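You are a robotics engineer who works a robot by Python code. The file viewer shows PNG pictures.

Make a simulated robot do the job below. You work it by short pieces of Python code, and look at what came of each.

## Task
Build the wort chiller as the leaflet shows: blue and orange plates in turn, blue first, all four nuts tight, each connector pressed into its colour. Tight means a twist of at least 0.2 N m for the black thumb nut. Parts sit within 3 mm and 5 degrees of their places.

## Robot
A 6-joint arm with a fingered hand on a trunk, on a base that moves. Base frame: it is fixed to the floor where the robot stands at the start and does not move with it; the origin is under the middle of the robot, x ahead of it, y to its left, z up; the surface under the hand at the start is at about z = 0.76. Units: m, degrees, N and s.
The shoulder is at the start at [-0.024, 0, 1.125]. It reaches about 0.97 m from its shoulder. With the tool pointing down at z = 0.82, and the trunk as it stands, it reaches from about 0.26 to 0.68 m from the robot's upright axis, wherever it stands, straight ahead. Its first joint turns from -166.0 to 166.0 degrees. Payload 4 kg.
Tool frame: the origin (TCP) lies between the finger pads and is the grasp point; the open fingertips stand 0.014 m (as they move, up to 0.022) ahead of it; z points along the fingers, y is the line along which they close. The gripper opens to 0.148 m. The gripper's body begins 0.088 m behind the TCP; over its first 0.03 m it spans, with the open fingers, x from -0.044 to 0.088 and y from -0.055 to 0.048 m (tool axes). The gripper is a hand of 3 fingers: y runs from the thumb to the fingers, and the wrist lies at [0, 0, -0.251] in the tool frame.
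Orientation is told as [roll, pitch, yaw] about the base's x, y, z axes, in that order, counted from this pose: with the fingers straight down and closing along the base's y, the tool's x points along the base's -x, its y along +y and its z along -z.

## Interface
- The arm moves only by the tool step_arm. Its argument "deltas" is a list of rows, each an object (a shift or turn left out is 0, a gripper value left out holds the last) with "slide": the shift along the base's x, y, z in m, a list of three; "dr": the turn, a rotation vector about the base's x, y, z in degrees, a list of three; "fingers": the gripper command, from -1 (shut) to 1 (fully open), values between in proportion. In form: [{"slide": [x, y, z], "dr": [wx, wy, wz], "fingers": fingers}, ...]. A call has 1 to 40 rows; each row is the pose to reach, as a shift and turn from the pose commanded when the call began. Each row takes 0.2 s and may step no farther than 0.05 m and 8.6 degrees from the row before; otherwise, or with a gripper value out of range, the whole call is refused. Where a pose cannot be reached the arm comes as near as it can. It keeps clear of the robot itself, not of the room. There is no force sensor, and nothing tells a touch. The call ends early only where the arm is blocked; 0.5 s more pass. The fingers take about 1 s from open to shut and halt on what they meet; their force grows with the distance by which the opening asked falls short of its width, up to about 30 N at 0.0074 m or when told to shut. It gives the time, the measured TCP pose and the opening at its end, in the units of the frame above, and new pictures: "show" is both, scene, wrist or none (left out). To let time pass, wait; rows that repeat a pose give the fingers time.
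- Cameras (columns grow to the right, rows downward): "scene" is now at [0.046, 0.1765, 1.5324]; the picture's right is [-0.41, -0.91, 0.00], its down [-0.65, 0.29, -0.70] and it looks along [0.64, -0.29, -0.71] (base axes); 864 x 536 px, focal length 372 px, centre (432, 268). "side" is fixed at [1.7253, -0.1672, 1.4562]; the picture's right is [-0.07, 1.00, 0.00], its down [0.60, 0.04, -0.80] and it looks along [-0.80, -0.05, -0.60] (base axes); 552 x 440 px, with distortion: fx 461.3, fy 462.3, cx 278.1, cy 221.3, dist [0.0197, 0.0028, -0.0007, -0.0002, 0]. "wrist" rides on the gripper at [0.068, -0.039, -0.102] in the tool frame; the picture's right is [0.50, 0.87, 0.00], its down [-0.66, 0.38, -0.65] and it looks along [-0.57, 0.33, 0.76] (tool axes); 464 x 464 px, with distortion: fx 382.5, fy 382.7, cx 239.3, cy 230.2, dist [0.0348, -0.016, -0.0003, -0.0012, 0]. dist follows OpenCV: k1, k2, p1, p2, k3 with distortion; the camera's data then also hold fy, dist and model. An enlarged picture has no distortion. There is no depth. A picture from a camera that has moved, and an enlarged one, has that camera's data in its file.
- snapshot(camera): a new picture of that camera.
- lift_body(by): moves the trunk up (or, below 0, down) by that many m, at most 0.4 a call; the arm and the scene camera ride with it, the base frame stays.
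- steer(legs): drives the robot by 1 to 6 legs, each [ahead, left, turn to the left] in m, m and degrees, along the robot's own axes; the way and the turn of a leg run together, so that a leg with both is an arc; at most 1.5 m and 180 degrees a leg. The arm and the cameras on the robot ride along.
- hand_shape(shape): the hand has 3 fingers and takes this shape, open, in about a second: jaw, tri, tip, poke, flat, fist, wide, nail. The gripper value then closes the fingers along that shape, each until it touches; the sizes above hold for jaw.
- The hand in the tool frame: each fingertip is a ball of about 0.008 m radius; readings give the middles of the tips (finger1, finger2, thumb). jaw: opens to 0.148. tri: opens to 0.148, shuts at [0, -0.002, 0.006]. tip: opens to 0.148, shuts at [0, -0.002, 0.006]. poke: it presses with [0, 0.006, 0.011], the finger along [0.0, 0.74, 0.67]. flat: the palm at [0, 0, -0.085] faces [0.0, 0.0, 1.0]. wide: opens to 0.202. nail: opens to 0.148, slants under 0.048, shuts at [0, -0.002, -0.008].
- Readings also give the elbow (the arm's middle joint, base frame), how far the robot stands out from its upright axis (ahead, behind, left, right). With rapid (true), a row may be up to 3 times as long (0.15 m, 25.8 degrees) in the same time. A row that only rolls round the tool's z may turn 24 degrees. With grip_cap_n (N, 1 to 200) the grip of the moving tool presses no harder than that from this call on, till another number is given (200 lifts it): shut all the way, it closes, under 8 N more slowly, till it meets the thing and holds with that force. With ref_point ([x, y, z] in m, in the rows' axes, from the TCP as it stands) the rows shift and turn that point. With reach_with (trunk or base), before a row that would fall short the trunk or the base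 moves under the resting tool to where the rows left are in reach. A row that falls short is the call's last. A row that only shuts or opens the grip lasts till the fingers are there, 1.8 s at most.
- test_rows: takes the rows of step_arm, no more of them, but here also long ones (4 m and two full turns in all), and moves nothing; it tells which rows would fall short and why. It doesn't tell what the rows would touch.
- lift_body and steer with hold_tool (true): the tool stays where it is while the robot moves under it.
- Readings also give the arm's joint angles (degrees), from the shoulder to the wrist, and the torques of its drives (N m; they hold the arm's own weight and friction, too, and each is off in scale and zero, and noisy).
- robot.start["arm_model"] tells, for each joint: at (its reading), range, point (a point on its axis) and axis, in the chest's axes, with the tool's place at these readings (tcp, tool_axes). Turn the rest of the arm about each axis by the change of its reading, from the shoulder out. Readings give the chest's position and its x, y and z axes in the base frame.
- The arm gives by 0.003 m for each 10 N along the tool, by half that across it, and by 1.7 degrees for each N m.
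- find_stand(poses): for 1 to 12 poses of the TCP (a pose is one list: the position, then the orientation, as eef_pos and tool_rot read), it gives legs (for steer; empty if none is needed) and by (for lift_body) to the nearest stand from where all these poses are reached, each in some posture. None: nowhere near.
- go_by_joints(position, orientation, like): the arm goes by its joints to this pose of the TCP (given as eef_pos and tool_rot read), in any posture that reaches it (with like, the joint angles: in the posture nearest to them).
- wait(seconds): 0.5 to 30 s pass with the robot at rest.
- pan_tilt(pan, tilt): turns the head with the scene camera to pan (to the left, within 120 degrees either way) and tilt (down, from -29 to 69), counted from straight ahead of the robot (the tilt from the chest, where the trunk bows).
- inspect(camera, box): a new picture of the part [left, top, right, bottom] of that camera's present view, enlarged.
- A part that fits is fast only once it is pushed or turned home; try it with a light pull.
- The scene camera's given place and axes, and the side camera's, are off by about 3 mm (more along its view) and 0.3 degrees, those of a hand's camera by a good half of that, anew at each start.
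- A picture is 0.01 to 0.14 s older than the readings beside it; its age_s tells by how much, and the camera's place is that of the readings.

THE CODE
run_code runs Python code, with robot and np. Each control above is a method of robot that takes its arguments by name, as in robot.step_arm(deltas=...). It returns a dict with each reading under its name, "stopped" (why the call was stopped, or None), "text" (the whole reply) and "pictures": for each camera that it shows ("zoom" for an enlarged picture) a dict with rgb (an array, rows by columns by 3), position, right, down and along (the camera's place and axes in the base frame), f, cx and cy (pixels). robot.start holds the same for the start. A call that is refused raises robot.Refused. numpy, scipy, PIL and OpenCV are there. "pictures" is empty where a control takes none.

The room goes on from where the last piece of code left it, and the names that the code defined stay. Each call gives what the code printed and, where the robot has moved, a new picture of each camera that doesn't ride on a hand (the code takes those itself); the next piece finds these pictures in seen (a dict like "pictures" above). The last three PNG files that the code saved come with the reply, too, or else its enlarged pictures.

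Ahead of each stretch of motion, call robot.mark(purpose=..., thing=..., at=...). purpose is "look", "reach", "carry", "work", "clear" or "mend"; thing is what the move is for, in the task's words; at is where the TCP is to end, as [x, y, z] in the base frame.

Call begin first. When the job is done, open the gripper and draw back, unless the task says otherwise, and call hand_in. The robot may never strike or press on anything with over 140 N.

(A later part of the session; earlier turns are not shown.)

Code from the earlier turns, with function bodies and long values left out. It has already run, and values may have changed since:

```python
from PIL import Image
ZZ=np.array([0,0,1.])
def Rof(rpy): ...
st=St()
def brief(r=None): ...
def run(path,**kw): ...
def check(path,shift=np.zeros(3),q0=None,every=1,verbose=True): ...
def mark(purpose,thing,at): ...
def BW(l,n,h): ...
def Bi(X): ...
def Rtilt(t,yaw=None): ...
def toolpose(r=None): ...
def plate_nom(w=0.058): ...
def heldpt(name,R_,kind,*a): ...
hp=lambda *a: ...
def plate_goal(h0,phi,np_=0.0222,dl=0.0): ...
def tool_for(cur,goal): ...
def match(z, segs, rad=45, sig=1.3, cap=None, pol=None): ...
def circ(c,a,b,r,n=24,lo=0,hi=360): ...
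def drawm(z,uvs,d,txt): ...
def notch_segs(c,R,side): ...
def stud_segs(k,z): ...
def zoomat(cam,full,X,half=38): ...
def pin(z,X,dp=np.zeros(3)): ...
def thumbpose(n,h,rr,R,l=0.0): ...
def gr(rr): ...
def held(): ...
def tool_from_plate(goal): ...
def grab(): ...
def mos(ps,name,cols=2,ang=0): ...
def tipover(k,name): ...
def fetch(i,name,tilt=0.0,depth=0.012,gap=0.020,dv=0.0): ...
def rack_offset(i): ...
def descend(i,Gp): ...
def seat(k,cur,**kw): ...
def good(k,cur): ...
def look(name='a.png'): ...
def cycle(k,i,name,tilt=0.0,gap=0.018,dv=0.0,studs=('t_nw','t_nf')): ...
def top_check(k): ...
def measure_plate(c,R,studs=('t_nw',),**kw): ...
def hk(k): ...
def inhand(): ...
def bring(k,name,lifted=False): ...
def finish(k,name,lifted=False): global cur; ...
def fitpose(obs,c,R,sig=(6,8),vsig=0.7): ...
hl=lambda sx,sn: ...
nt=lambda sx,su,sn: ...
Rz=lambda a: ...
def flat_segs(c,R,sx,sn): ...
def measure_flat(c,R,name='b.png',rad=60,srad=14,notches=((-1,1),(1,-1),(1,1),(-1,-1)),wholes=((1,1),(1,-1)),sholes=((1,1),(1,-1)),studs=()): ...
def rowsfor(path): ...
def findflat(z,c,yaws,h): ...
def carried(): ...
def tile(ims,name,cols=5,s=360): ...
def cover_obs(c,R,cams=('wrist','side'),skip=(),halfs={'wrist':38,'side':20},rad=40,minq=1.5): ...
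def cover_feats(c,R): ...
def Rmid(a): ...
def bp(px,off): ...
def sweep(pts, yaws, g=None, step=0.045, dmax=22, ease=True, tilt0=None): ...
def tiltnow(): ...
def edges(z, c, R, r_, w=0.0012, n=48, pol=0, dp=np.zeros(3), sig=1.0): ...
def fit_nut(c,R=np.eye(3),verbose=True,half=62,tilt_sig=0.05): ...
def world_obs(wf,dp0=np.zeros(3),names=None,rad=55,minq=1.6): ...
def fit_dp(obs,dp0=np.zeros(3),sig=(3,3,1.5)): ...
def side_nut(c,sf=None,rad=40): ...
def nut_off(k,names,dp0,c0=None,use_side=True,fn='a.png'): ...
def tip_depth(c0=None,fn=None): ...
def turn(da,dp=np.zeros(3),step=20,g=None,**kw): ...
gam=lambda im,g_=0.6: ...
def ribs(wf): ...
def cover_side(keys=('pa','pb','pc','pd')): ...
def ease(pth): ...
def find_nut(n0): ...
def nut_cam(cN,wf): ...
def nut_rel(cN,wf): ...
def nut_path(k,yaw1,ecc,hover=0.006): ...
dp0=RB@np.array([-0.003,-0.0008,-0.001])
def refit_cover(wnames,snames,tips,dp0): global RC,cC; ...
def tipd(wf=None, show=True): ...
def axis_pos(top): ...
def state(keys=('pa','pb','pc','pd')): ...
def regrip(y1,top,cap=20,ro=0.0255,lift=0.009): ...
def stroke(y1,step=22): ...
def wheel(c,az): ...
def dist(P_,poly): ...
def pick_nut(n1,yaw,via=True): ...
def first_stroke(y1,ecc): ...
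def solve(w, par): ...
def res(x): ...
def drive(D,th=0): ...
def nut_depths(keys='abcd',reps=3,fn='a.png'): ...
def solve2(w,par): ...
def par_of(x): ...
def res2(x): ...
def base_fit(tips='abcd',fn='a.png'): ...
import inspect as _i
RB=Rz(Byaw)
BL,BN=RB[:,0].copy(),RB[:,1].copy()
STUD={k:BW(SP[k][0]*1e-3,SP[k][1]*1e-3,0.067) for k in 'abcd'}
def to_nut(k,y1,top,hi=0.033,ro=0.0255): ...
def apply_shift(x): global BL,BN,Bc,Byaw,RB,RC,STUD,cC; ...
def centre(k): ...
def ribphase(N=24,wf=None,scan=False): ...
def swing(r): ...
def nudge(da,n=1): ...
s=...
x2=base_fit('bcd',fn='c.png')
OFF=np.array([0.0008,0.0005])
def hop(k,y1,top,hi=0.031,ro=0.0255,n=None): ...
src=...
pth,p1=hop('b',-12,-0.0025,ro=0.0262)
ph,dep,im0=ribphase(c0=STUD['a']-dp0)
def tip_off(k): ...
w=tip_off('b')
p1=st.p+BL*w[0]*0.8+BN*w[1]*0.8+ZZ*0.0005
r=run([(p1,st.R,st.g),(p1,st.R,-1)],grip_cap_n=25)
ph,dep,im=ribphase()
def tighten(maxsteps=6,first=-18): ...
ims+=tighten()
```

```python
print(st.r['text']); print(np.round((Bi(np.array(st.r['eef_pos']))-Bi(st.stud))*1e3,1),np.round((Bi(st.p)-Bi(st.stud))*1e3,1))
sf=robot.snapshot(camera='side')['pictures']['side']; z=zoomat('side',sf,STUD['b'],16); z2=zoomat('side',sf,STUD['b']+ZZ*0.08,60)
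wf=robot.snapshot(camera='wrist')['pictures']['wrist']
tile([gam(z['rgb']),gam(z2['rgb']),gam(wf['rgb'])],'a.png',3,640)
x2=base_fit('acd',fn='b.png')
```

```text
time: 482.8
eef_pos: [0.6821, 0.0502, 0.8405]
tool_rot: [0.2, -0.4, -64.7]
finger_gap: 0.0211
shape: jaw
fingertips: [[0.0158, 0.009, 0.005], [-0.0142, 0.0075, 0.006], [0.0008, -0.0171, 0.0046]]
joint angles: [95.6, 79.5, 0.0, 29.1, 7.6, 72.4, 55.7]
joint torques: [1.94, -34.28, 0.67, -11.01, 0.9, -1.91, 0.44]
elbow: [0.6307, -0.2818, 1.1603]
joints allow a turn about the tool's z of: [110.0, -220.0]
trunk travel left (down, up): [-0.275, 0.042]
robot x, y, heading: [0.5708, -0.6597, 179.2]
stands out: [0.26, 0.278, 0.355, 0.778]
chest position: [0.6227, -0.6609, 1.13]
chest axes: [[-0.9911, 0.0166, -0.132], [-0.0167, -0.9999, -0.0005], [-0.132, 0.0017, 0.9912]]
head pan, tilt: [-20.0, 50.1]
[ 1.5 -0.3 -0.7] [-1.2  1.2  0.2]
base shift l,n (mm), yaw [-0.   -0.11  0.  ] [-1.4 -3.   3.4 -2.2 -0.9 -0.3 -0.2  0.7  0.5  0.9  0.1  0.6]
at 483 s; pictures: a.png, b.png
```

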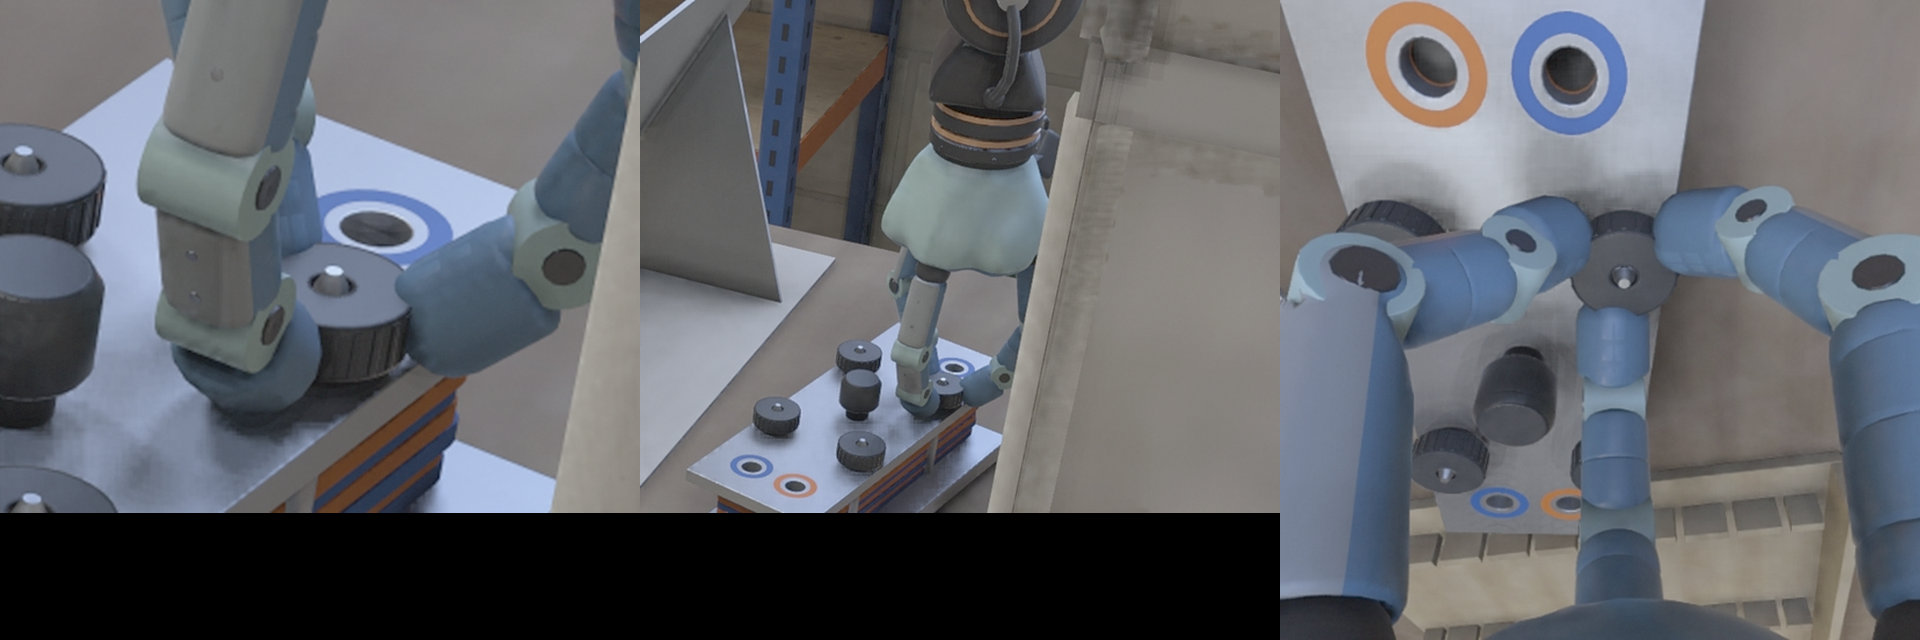

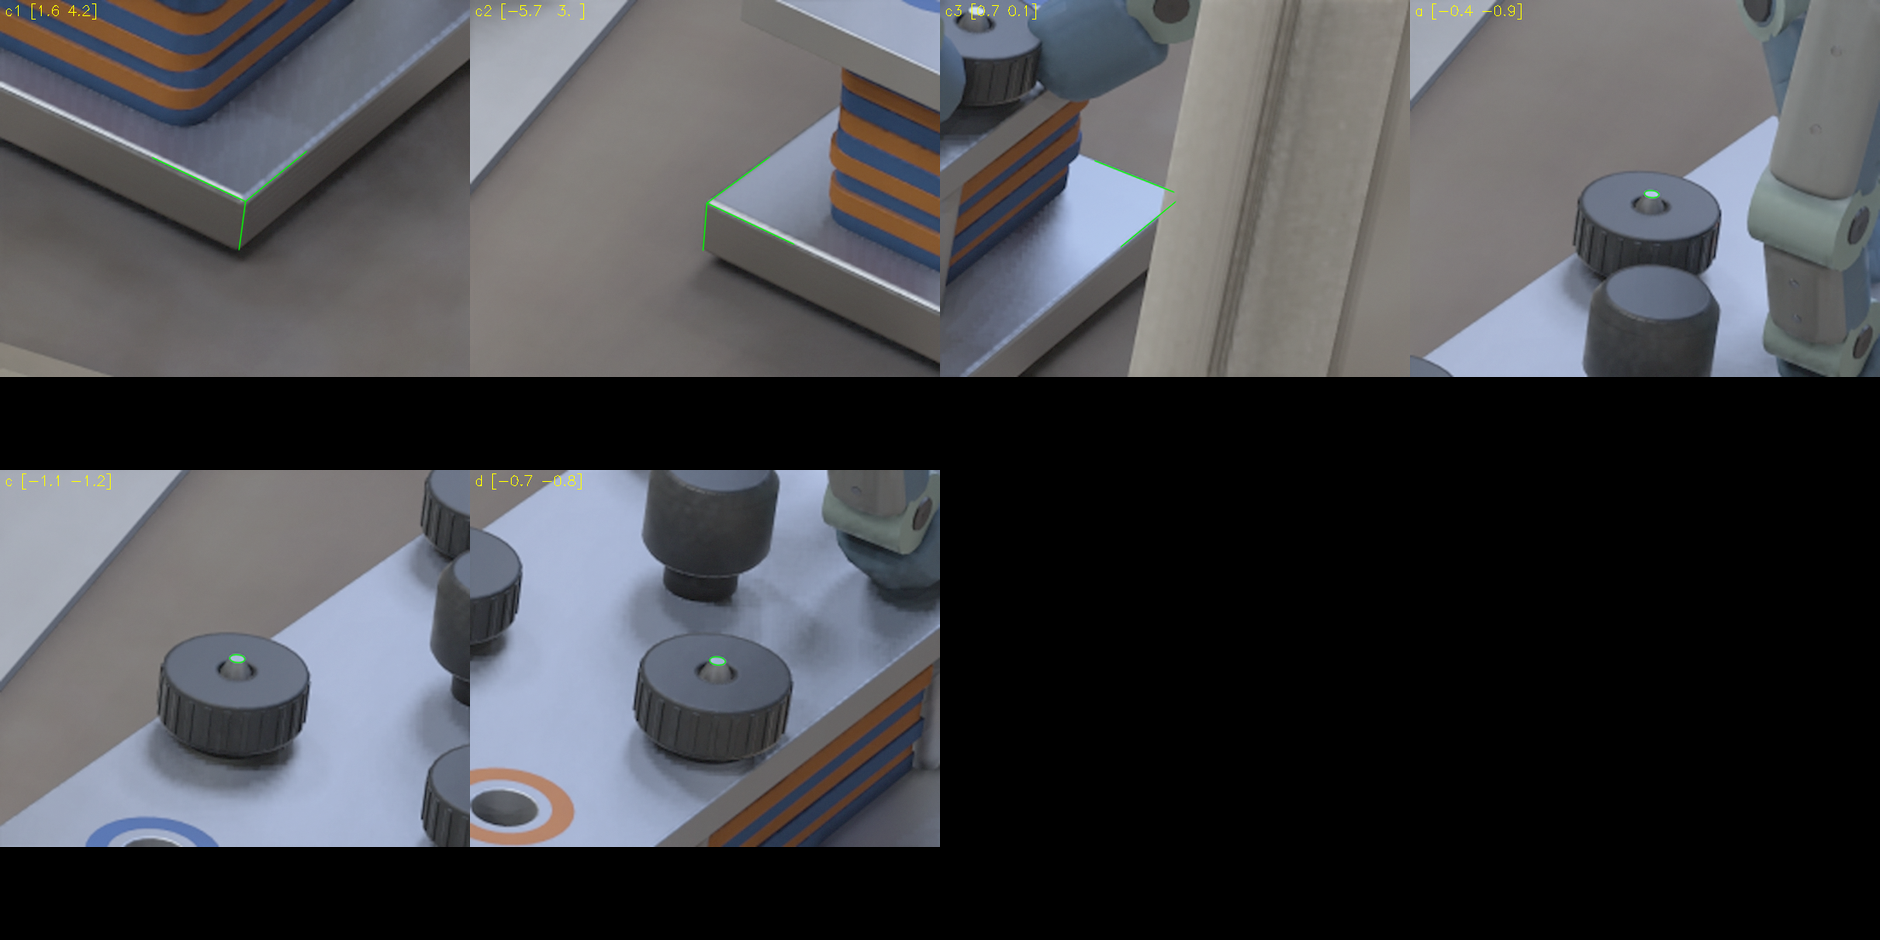

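```python
def nudge2(da,dp=np.zeros(3)):
    p0=st.p.copy(); y0=st.yaw; n=int(np.ceil(abs(da)/8.5))
    r=run([(p0+dp*(i+1)/n,Rof([0,0,y0+da*(i+1)/n]),st.g) for i in range(n)]); st.yaw=y0+da
    ph,dep,im=ribphase(); s,rr=swing(r); tq=r['joint torques']
    print('yaw %.0f J6 %.2f  J1 %.1f J2 %.1f J4 %.1f J5 %.1f swing %s r %s z %s rib %.1f depth %.2f'%(st.yaw,tq[-1],tq[0],tq[1],tq[4],tq[5],s,rr,np.round(np.array(r['fingertips'])[:,2]*1e3,1),ph,dep*1e3),np.round((Bi(np.array(r['eef_pos']))-Bi(st.stud))*1e3,1))
    return r,im,s,ph
def to_stop(ph0,maxsteps=8,dp=np.zeros(3)):
    ims=[]; still=0
    for i in range(maxsteps):
        r,im,s,ph=nudge2(-7.5,dp if i==0 else np.zeros(3)); ims.append(im)
        mv=abs((ph-ph0+7.5)%15-7.5); ph0=ph; still=still+1 if mv<3 else 0
        if (still>=2 and r['joint torques'][-1]>0.4) or s.min()<-21 or r['joint torques'][-1]>0.62: break
    return ims,ph
ims,ph=to_stop(11.1,5,ZZ*0.002); tile(ims,'a.png',4,450)
```

```text
yaw -72 J6 0.40  J1 3.8 J2 -37.2 J4 0.4 J5 -1.8 swing [-0.  2.  3.] r [18.2 16.1 17.1] z [5.  6.  4.6] rib 5.0 depth -2.90 [ 1.4 -0.3 -0.3]
yaw -80 J6 0.35  J1 4.2 J2 -36.5 J4 0.2 J5 -1.7 swing [-4.  2.  3.] r [17.8 17.1 17.1] z [5.  6.1 4.6] rib 13.3 depth -3.05 [ 1.3 -0.5 -0.3]
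yaw -88 J6 0.39  J1 3.6 J2 -35.9 J4 0.4 J5 -1.8 swing [-4.  2.  3.] r [17.8 17.1 17.1] z [5.  6.1 4.6] rib 5.8 depth -3.15 [ 1.4 -0.5  1.1]
yaw -95 J6 0.28  J1 4.5 J2 -35.4 J4 0.1 J5 -1.5 swing [5. 5. 1.] r [18.3 17.6 16.4] z [5.3 5.3 4.5] rib 7.7 depth -2.95 [ 1.1 -0.6  1.5]
yaw -102 J6 0.29  J1 5.0 J2 -34.5 J4 -0.2 J5 -1.4 swing [1. 5. 1.] r [18.3 17.2 16.4] z [4.1 6.4 4.5] rib 1.8 depth -2.80 [ 1.  -0.5  1.6]
at 486 s; pictures: scene, side, a.png
```

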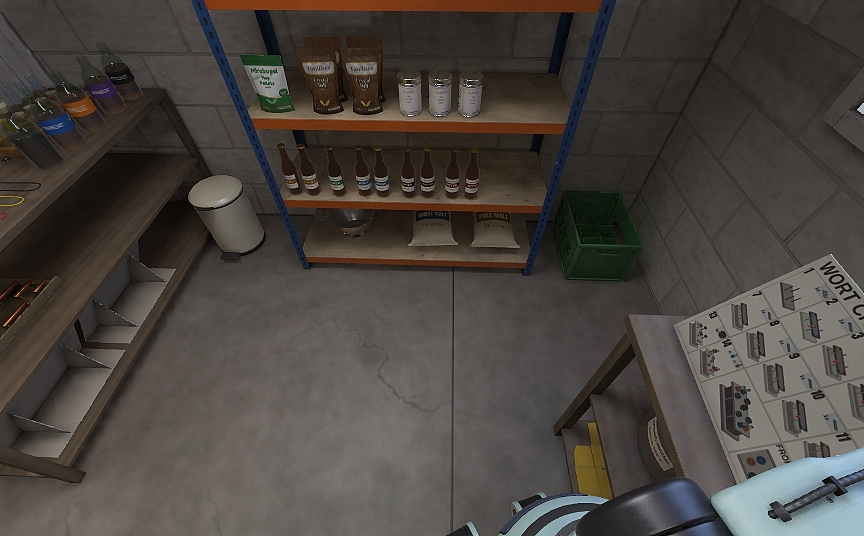

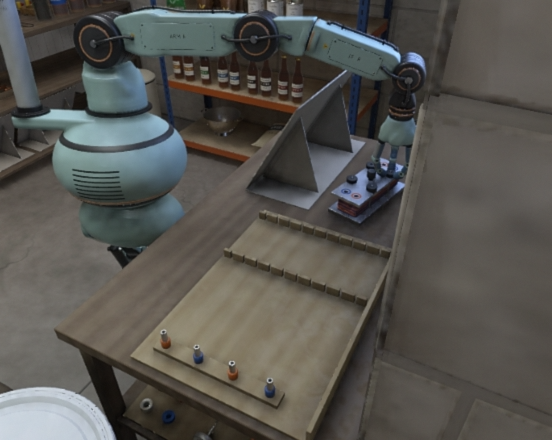

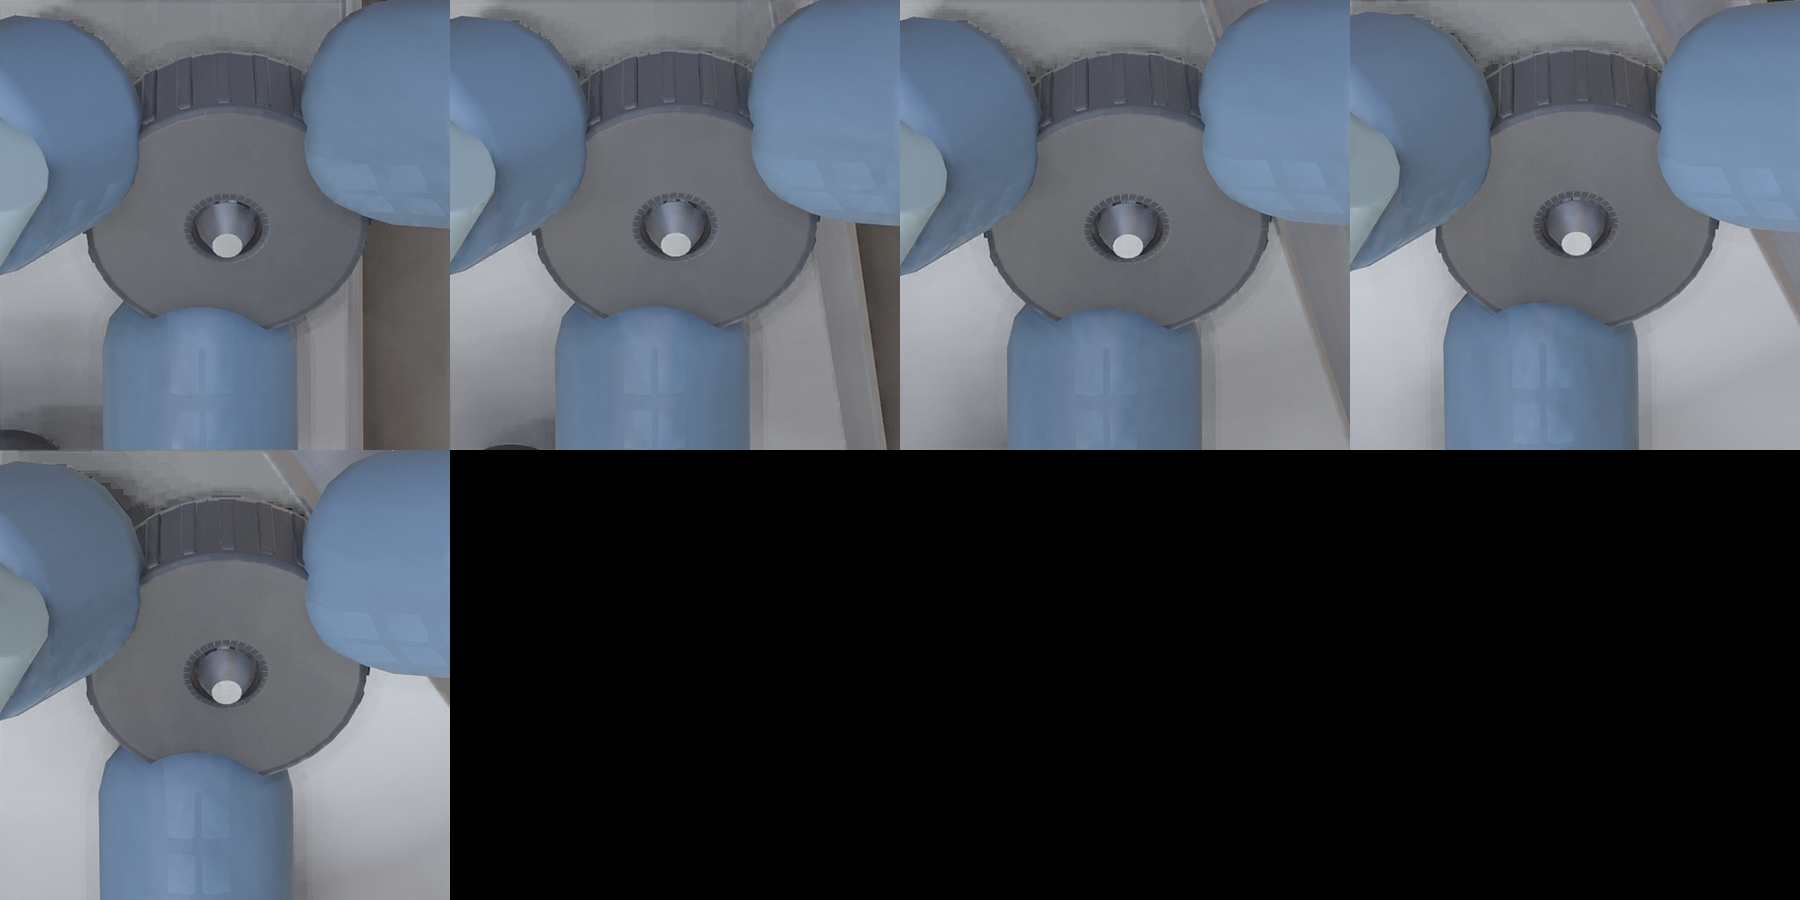

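```python
nut_depths('abcd',fn='b.png')
ims,ph=to_stop(ph,4); tile(ims,'a.png',4,450)
```

```text
nut top vs tip (relative, absolute) {'a': [-2.72, -2.58], 'b': [-2.76, -2.7], 'c': [-2.59, -2.39], 'd': [-2.48, -2.33]}
yaw -110 J6 0.34  J1 5.7 J2 -35.3 J4 -0.3 J5 -1.8 swing [-4. -5.  1.] r [19.4 16.9 16.4] z [4.6 5.6 4.5] rib 1.7 depth -2.90 [ 0.5 -0.9  0.6]
yaw -118 J6 0.23  J1 5.1 J2 -33.5 J4 -0.5 J5 -0.7 swing [-9. -8.  1.] r [17.7 16.6 16.4] z [5.2 6.  4.5] rib 0.6 depth -2.75 [ 0.2 -0.6  0.7]
yaw -125 J6 0.24  J1 5.9 J2 -34.4 J4 -0.4 J5 -0.1 swing [-10. -11.   1.] r [16.5 18.3 16.4] z [4.3 5.3 4.5] rib 8.9 depth -2.75 [-0.8 -1.   0.2]
yaw -132 J6 0.35  J1 4.4 J2 -34.5 J4 -0.0 J5 0.1 swing [-10. -15.  -2.] r [16.5 19.  14.5] z [4.3 6.1 5.5] rib 1.6 depth -2.85 [-0.8  0.3  1. ]
at 489 s; pictures: scene, side, b.png, a.png
```

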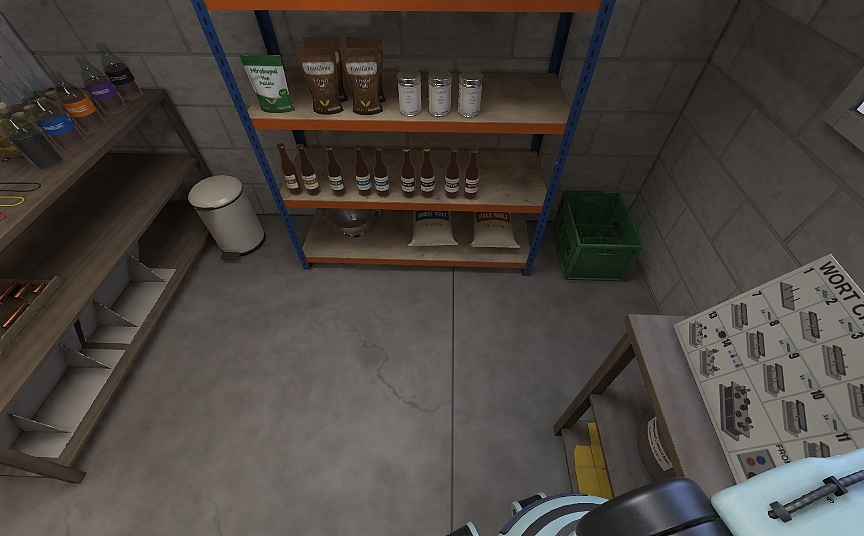

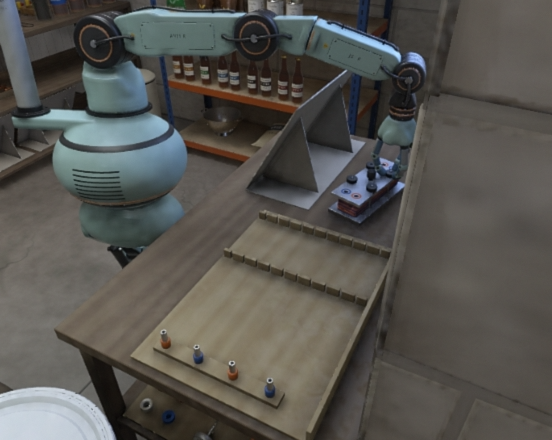

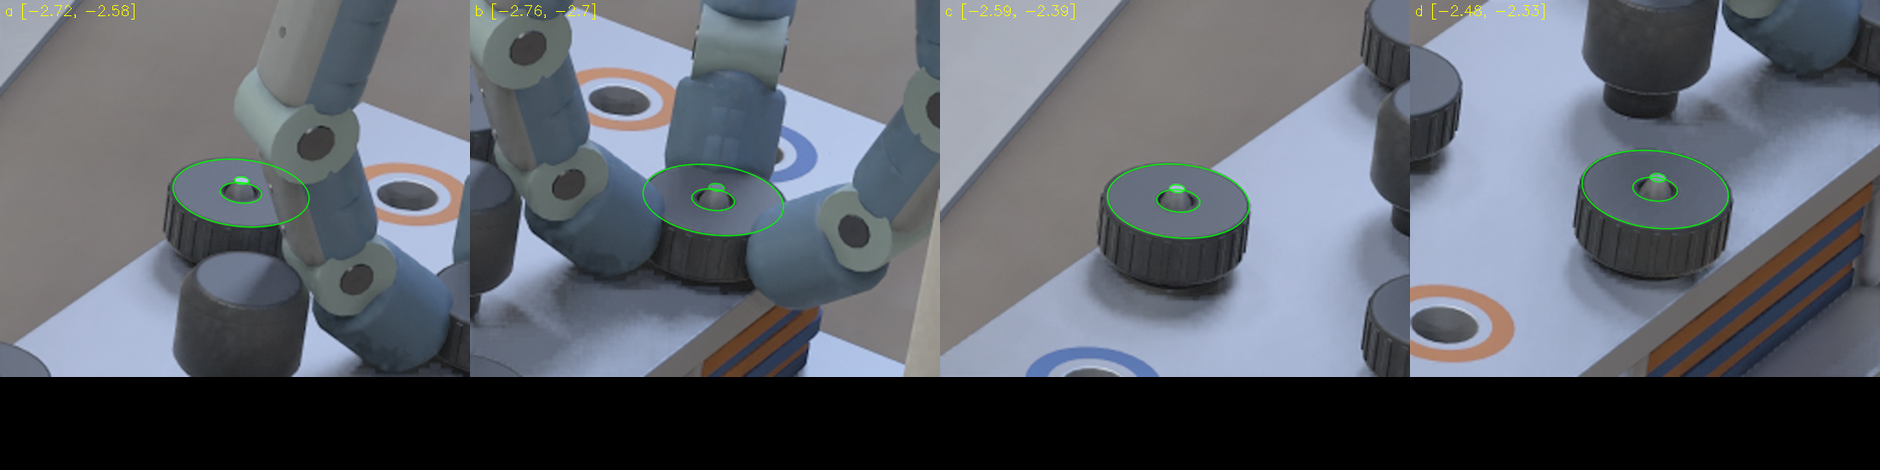

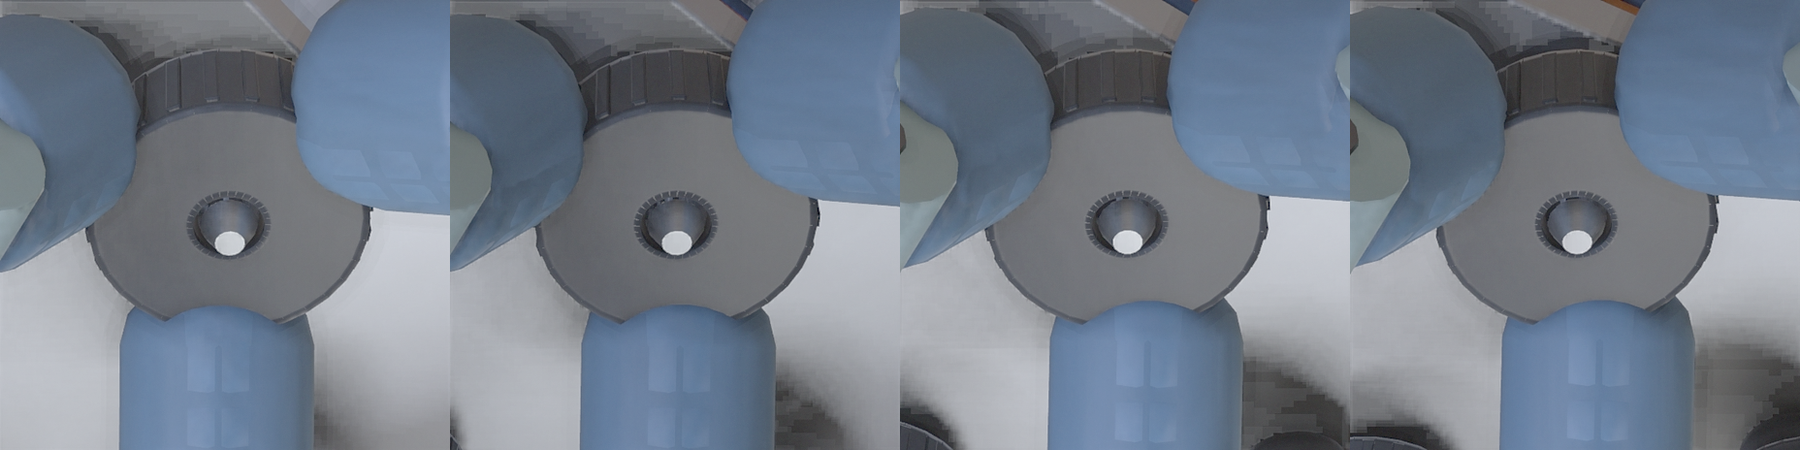

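```python
import os,glob
print(os.getcwd()); fs=sorted(glob.glob('*.png'),key=os.path.getmtime); print(len(fs),fs[-30:])
zs=[f for f in fs if 'zoom' in f]
if zs:
    I=Image.open(zs[-1]); print(I.size,I.info)
```

```text
/workdir/runs/start0
4 ['m.png', 'c.png', 'b.png', 'a.png']
at 489 s; pictures: none, as the robot has not moved
```

```python
OFF=np.array([-0.0003,0.0008])
pth,p1=hop('d',-40,-0.0026+0.0013,ro=0.0262); q=check(pth,every=3)
mark('clear','black thumb nut',pth[1][0])
r=run(pth[:2]); print(r['fingertips'])
ph,dep,im0=ribphase(c0=STUD['b']-dp0); print('b: rib',ph,'depth',dep); depb=[dep]
mark('reach','black thumb nut',p1)
r=run(pth[2:],rapid=True); st.yaw=-40; st.stud=STUD['d']; brief(r); print(r['joint torques'],'pos',np.round((Bi(np.array(r['eef_pos']))-Bi(st.stud))*1e3,1))
w=tip_off('d'); wf=robot.snapshot(camera='wrist')['pictures']['wrist']; ims=[im0,gam(wf['rgb'])]
for k in 'abcd':
    try:
        d,im,ct=tipd2(STUD[k]-dp0,wf); ims.append(im)
    except Exception as e: print(k,'not seen')
tile(ims,'a.png',3,520); nut_depths('abc',fn='b.png'); _=cover_side()
```

```text
0 [0.6061 0.3148 0.8444] [ 96.  80.  27.   8.  73. 124.] err 0.0000 forearm 0.063 hand 0.150
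3 [0.6153 0.3124 0.8722] [ 97.  75.  33.   8.  73. 104.] err 0.0000 forearm 0.091 hand 0.148
6 [0.6851 0.2944 0.8722] [102.  67.  53.   8.  62.  42.] err 0.0000 forearm 0.108 hand 0.130
9 [0.6943 0.292  0.8481] [102.  68.  54.   9.  60.  22.] err 0.0000 forearm 0.091 hand 0.127
10 [0.6943 0.292  0.8421] [102.  69.  54.   9.  59.  22.] err 0.0000 forearm 0.087 hand 0.127
[[0.0219, 0.0129, 0.0058], [-0.0221, 0.0126, 0.0063], [0.0, -0.0255, 0.006]]
b: rib 13.878496566219402 depth -0.0028500000000000096
t 493.0 T [0.6954 0.291  0.843 ] rot [0.3, -0.3, -40.1] gap 0.0354 q [102.2, 68.2, 0.0, 54.6, 8.2, 59.0, 22.6] stop None
[3.96, -26.45, 0.72, -6.35, -0.07, -0.07, 0.02] pos [1.  0.1 1.8]
tip rel tool axis [-1.4   0.41  1.74] depth -2.50
a not seen
b not seen
nut top above tip -1.35 mm
nut top above tip -2.55 mm
nut top vs tip (relative, absolute) {'a': [-4.28, -2.63], 'b': [-3.34, -2.48], 'c': [-2.6, -2.41]}
cover ports, mm up {'pa': (-0.22, 2.1), 'pb': (-2.57, 1.3), 'pc': (0.35, 2.4), 'pd': (0.15, 2.3)}
at 493 s; pictures: scene, side, a.png, b.png
```

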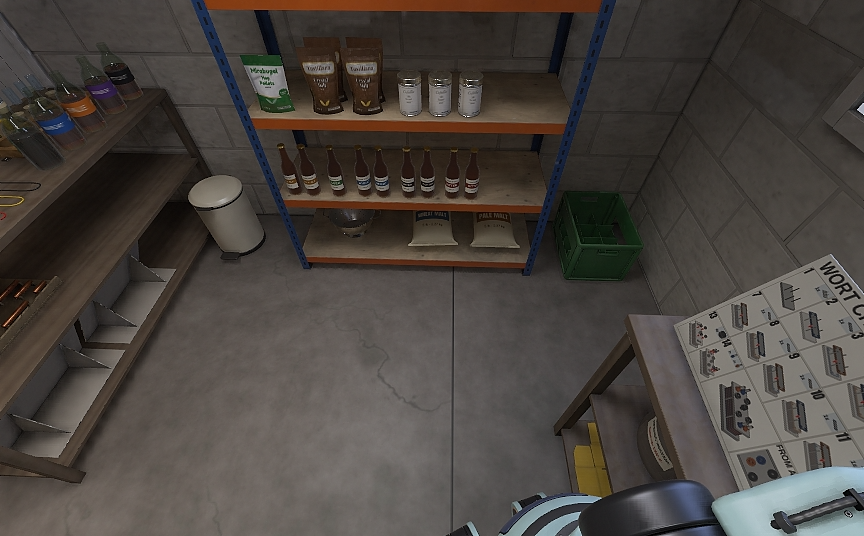

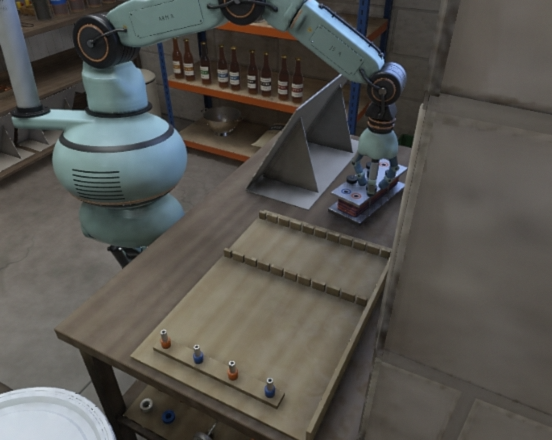

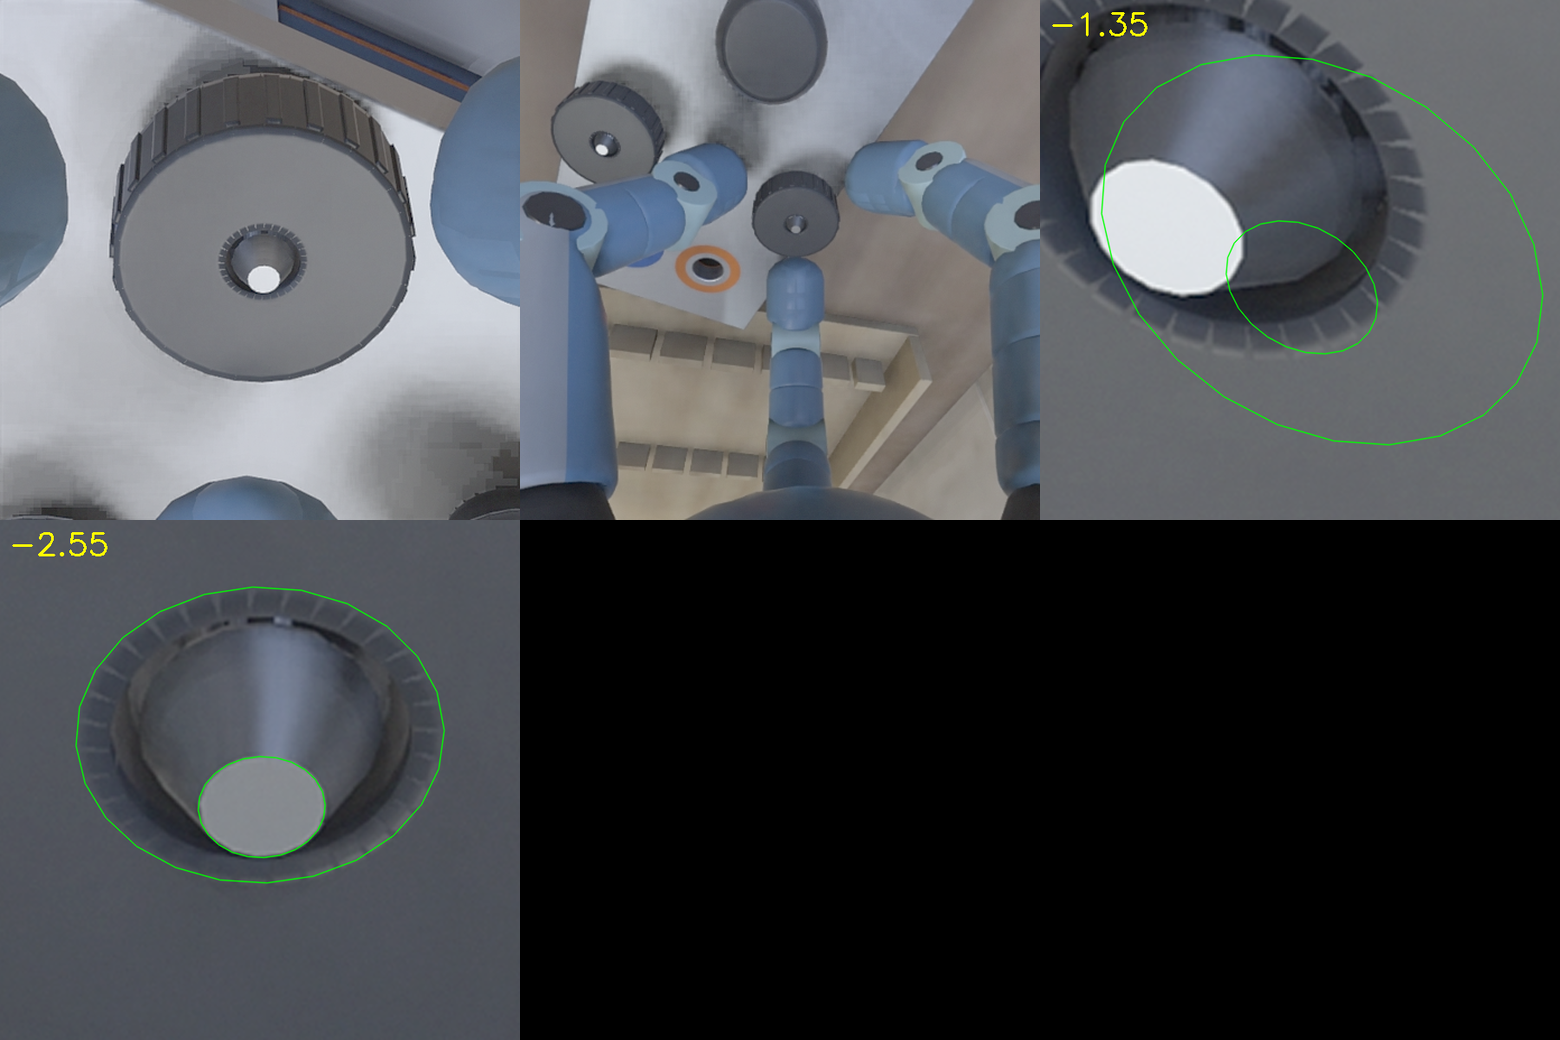

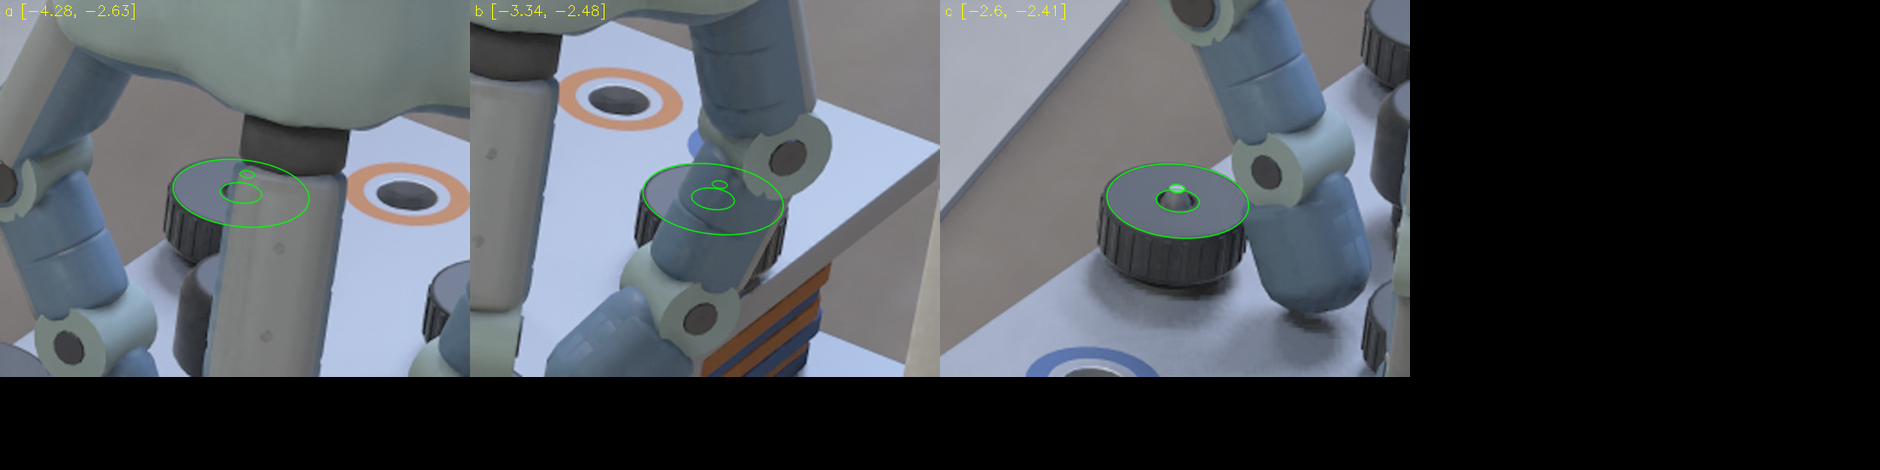

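```python
p1=st.p+BL*w[0]*0.7+BN*w[1]*0.7
mark('work','black thumb nut',p1)
r=run([(p1,st.R,-1)],grip_cap_n=25); print('shut',r['finger_gap'],swing(r),r['joint torques'])
ph,dep,im=ribphase(); print(ph,dep); ims=[im]
for i in range(4):
    r,im,s,ph=nudge2(-22.5 if i==0 or s.min()>-12 else -7.5); ims.append(im)
    if s.min()<-20 or r['joint torques'][-1]>0.5: break
tile(ims,'a.png',4,450)
```

```text
shut 0.0177 (array([-0., -0.,  0.]), array([20.7, 19.9, 18.4])) [2.76, -26.54, 0.34, -5.23, 0.11, -0.07, 0.11]
11.31261286849443 -0.0027500000000000102
yaw -62 J6 0.35  J1 2.2 J2 -29.6 J4 0.7 J5 -0.8 swing [-17. -16.   1.] r [17.9 17.7 17.3] z [4.9 4.9 5. ] rib 9.9 depth -2.95 [ 0.7 -0.7  0.4]
yaw -70 J6 0.56  J1 2.4 J2 -30.1 J4 0.9 J5 -0.8 swing [-10. -23.   1.] r [18.1 17.8 17.3] z [5.7 5.2 5. ] rib 10.5 depth -2.75 [ 0.7 -0.8  0.5]
at 495 s; pictures: scene, side, a.png
```

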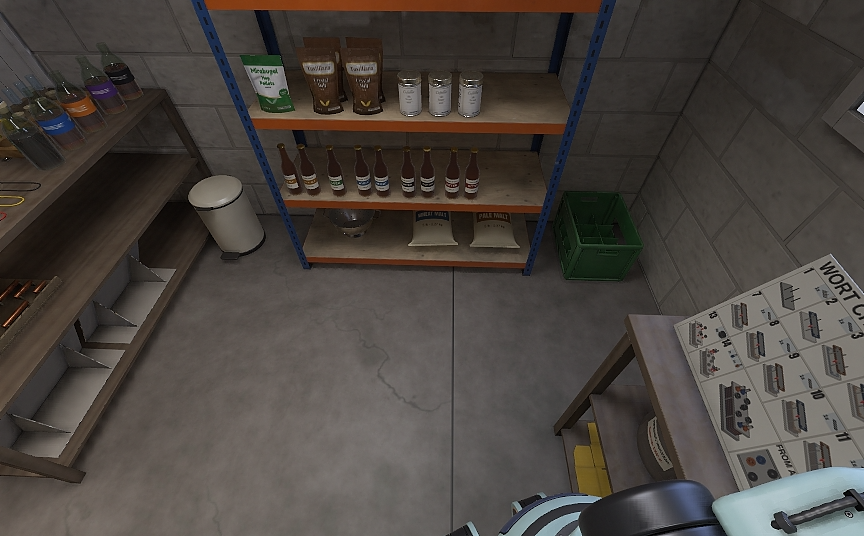

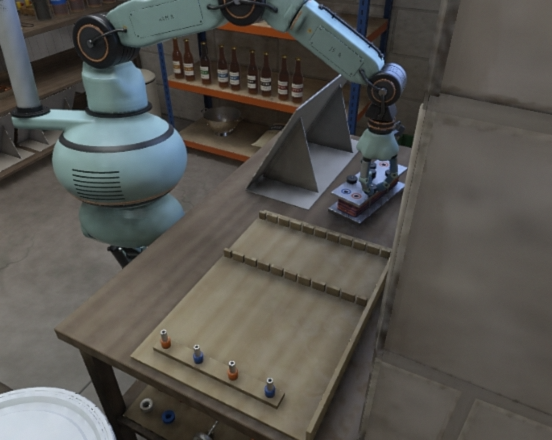

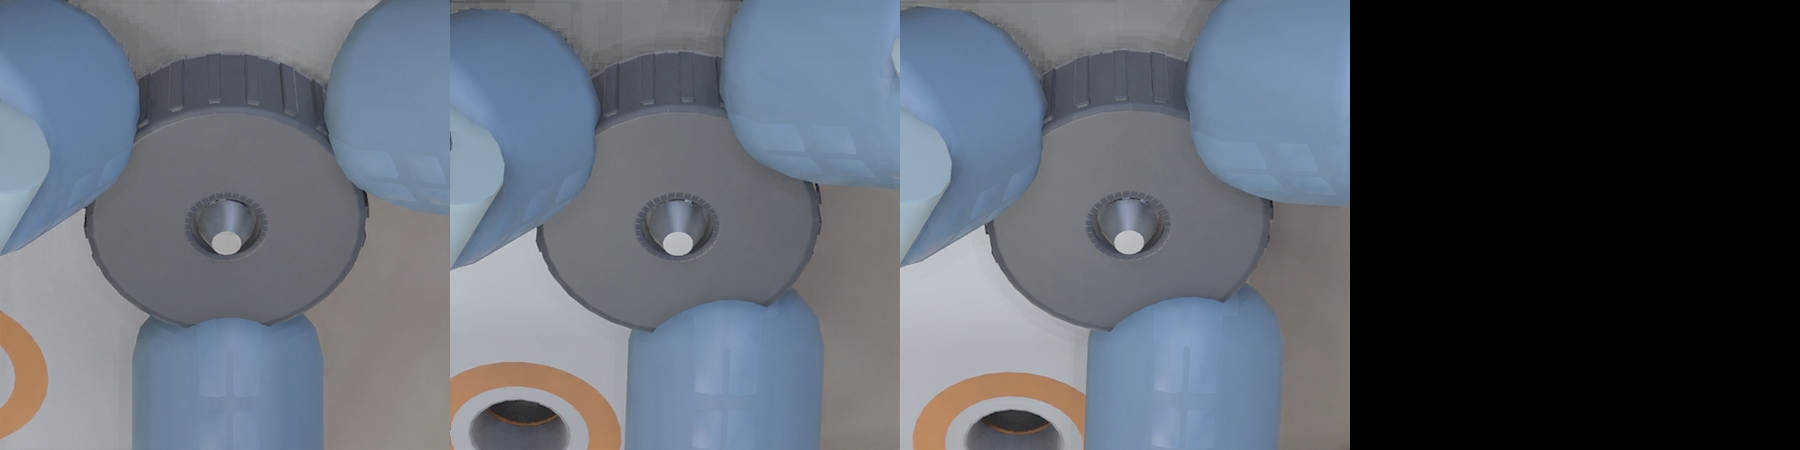

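```python
OFF=np.array([-0.0008,0.0010])
pth,p1=hop('c',-72,-0.0027+0.0013,ro=0.0262); q=check(pth,every=4)
mark('clear','black thumb nut',pth[1][0])
r=run(pth[:2]); print(r['fingertips'])
ph,dep,im0=ribphase(c0=STUD['d']-dp0); print('d: rib',ph,'depth',dep)
mark('reach','black thumb nut',p1)
r=run(pth[2:],rapid=True); st.yaw=-72; st.stud=STUD['c']; brief(r); print(r['joint torques'],'pos',np.round((Bi(np.array(r['eef_pos']))-Bi(st.stud))*1e3,1))
w=tip_off('c'); ph,dep,im=ribphase(); print('c free: rib',ph,dep)
wf=robot.snapshot(camera='wrist')['pictures']['wrist']; tile([im0,gam(wf['rgb']),im],'a.png',3,520); nut_depths('abd',fn='b.png'); _=cover_side()
```

```text
0 [0.6934 0.2925 0.8431] [102.  69.  53.   9.  60.  52.] err 0.0000 forearm 0.087 hand 0.128
4 [0.6831 0.2507 0.8722] [101.  59.  68.   9.  54.  54.] err 0.0000 forearm 0.097 hand 0.088
8 [0.6795 0.2361 0.842 ] [100.  60.  73.  10.  49.  54.] err 0.0000 forearm 0.069 hand 0.071
[[0.0229, 0.0106, 0.0053], [-0.0192, 0.0144, 0.0049], [0.0004, -0.0254, 0.0048]]
d: rib 9.009795651103232 depth -0.0027500000000000102
t 498.2 T [0.6807 0.235  0.8425] rot [0.3, 0.2, -72.2] gap 0.0364 q [100.0, 59.1, 0.0, 73.6, 9.7, 48.8, 54.8] stop None
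[2.57, -24.38, 0.21, -5.4, 0.05, -0.13, -0.01] pos [0.6 0.3 1.3]
tip rel tool axis [-0.09  1.3   1.79] depth -2.45
c free: rib 5.510826588550208 -0.00280000000000001
nut top vs tip (relative, absolute) {'a': [-2.68, -2.6], 'b': [-2.5, -2.46], 'd': [-2.4, -2.26]}
cover ports, mm up {'pa': (-0.25, 1.9), 'pb': (-0.24, 2.1), 'pc': (0.32, 2.1), 'pd': (0.11, 2.3)}
at 498 s; pictures: scene, side, a.png, b.png
```

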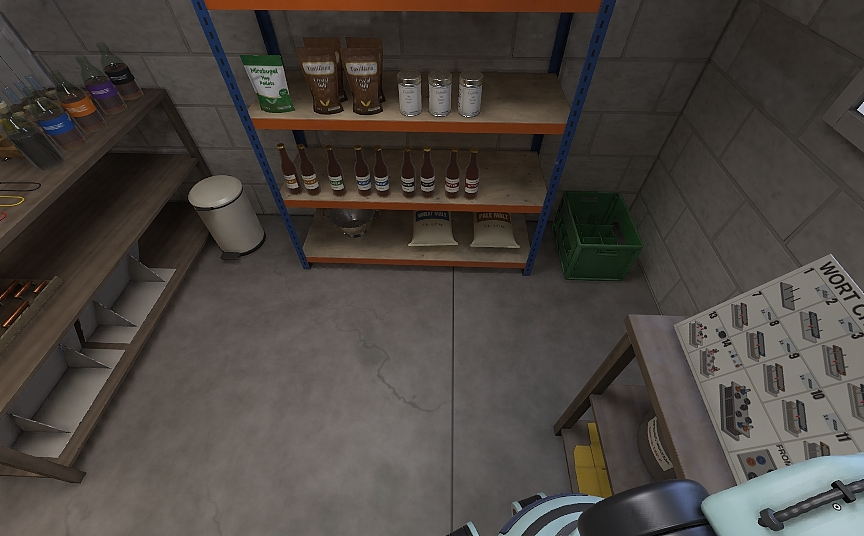

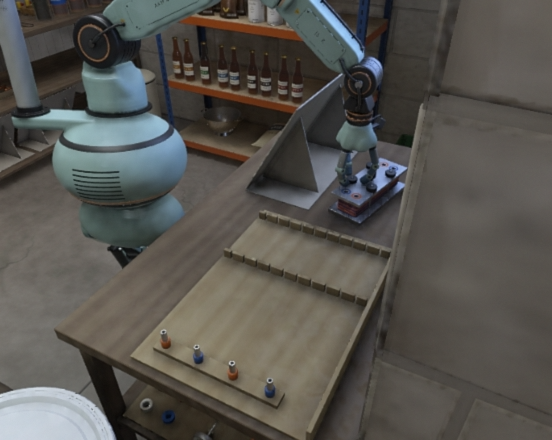

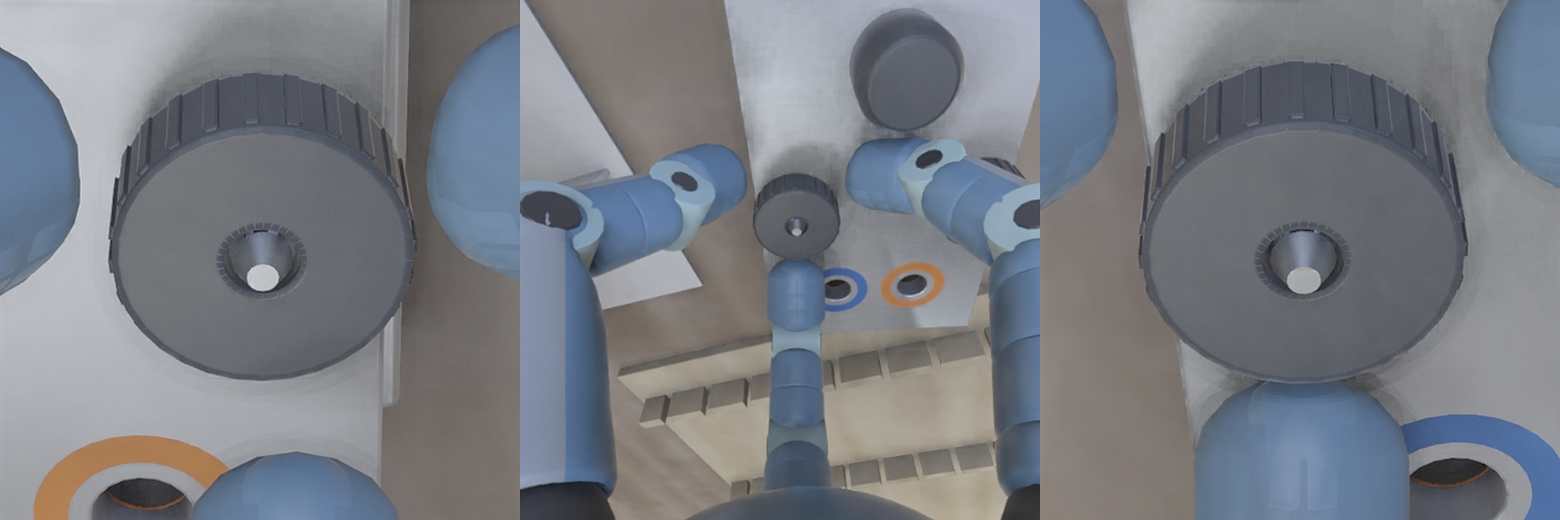

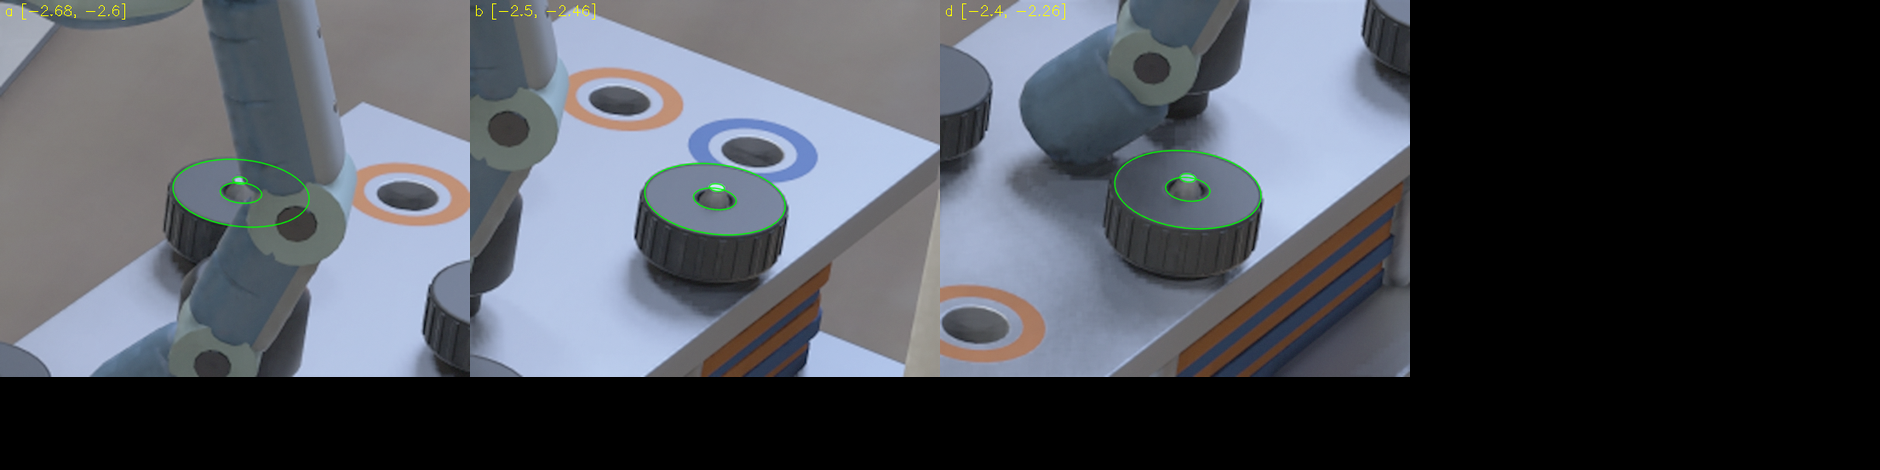

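```python
p1=st.p+BL*w[0]*0.7+BN*w[1]*0.7
mark('work','black thumb nut',p1)
r=run([(p1,st.R,-1)],grip_cap_n=25); print('shut',r['finger_gap'],swing(r),r['joint torques'])
ph,dep,im=ribphase(); print(ph,dep); ims=[im]
for i in range(4):
    r,im,s,ph=nudge2(-22.5 if i==0 or s.min()>-8 else -7.5); ims.append(im)
    if s.min()<-20 or r['joint torques'][-1]>0.48: break
tile(ims,'a.png',4,450)
```

```text
shut 0.0211 (array([-1., -2.,  1.]), array([16.4, 19.1, 17.4])) [3.35, -30.31, 0.38, -7.39, 0.1, -0.02, 0.13]
5.0694615066501845 -0.0027000000000000106
yaw -94 J6 0.16  J1 2.7 J2 -28.1 J4 0.1 J5 0.5 swing [-18. -14.   1.] r [14.4 19.9 17.4] z [4.9 4.7 4.8] rib 7.0 depth -2.85 [ 0.2  3.2 -0.2]
yaw -102 J6 0.27  J1 2.6 J2 -28.4 J4 0.3 J5 0.8 swing [-18.   1.   1.] r [14.4 19.4 17.4] z [4.9 5.4 4.8] rib 5.0 depth -2.70 [ 0.3  2.9 -0.1]
yaw -110 J6 0.42  J1 3.5 J2 -28.3 J4 0.2 J5 0.5 swing [-25.  -3.   0.] r [13.8 20.5 15.6] z [5.1 6.2 5. ] rib 2.0 depth -2.70 [ 0.1  2.8 -0.1]
at 503 s; pictures: scene, side, a.png
```

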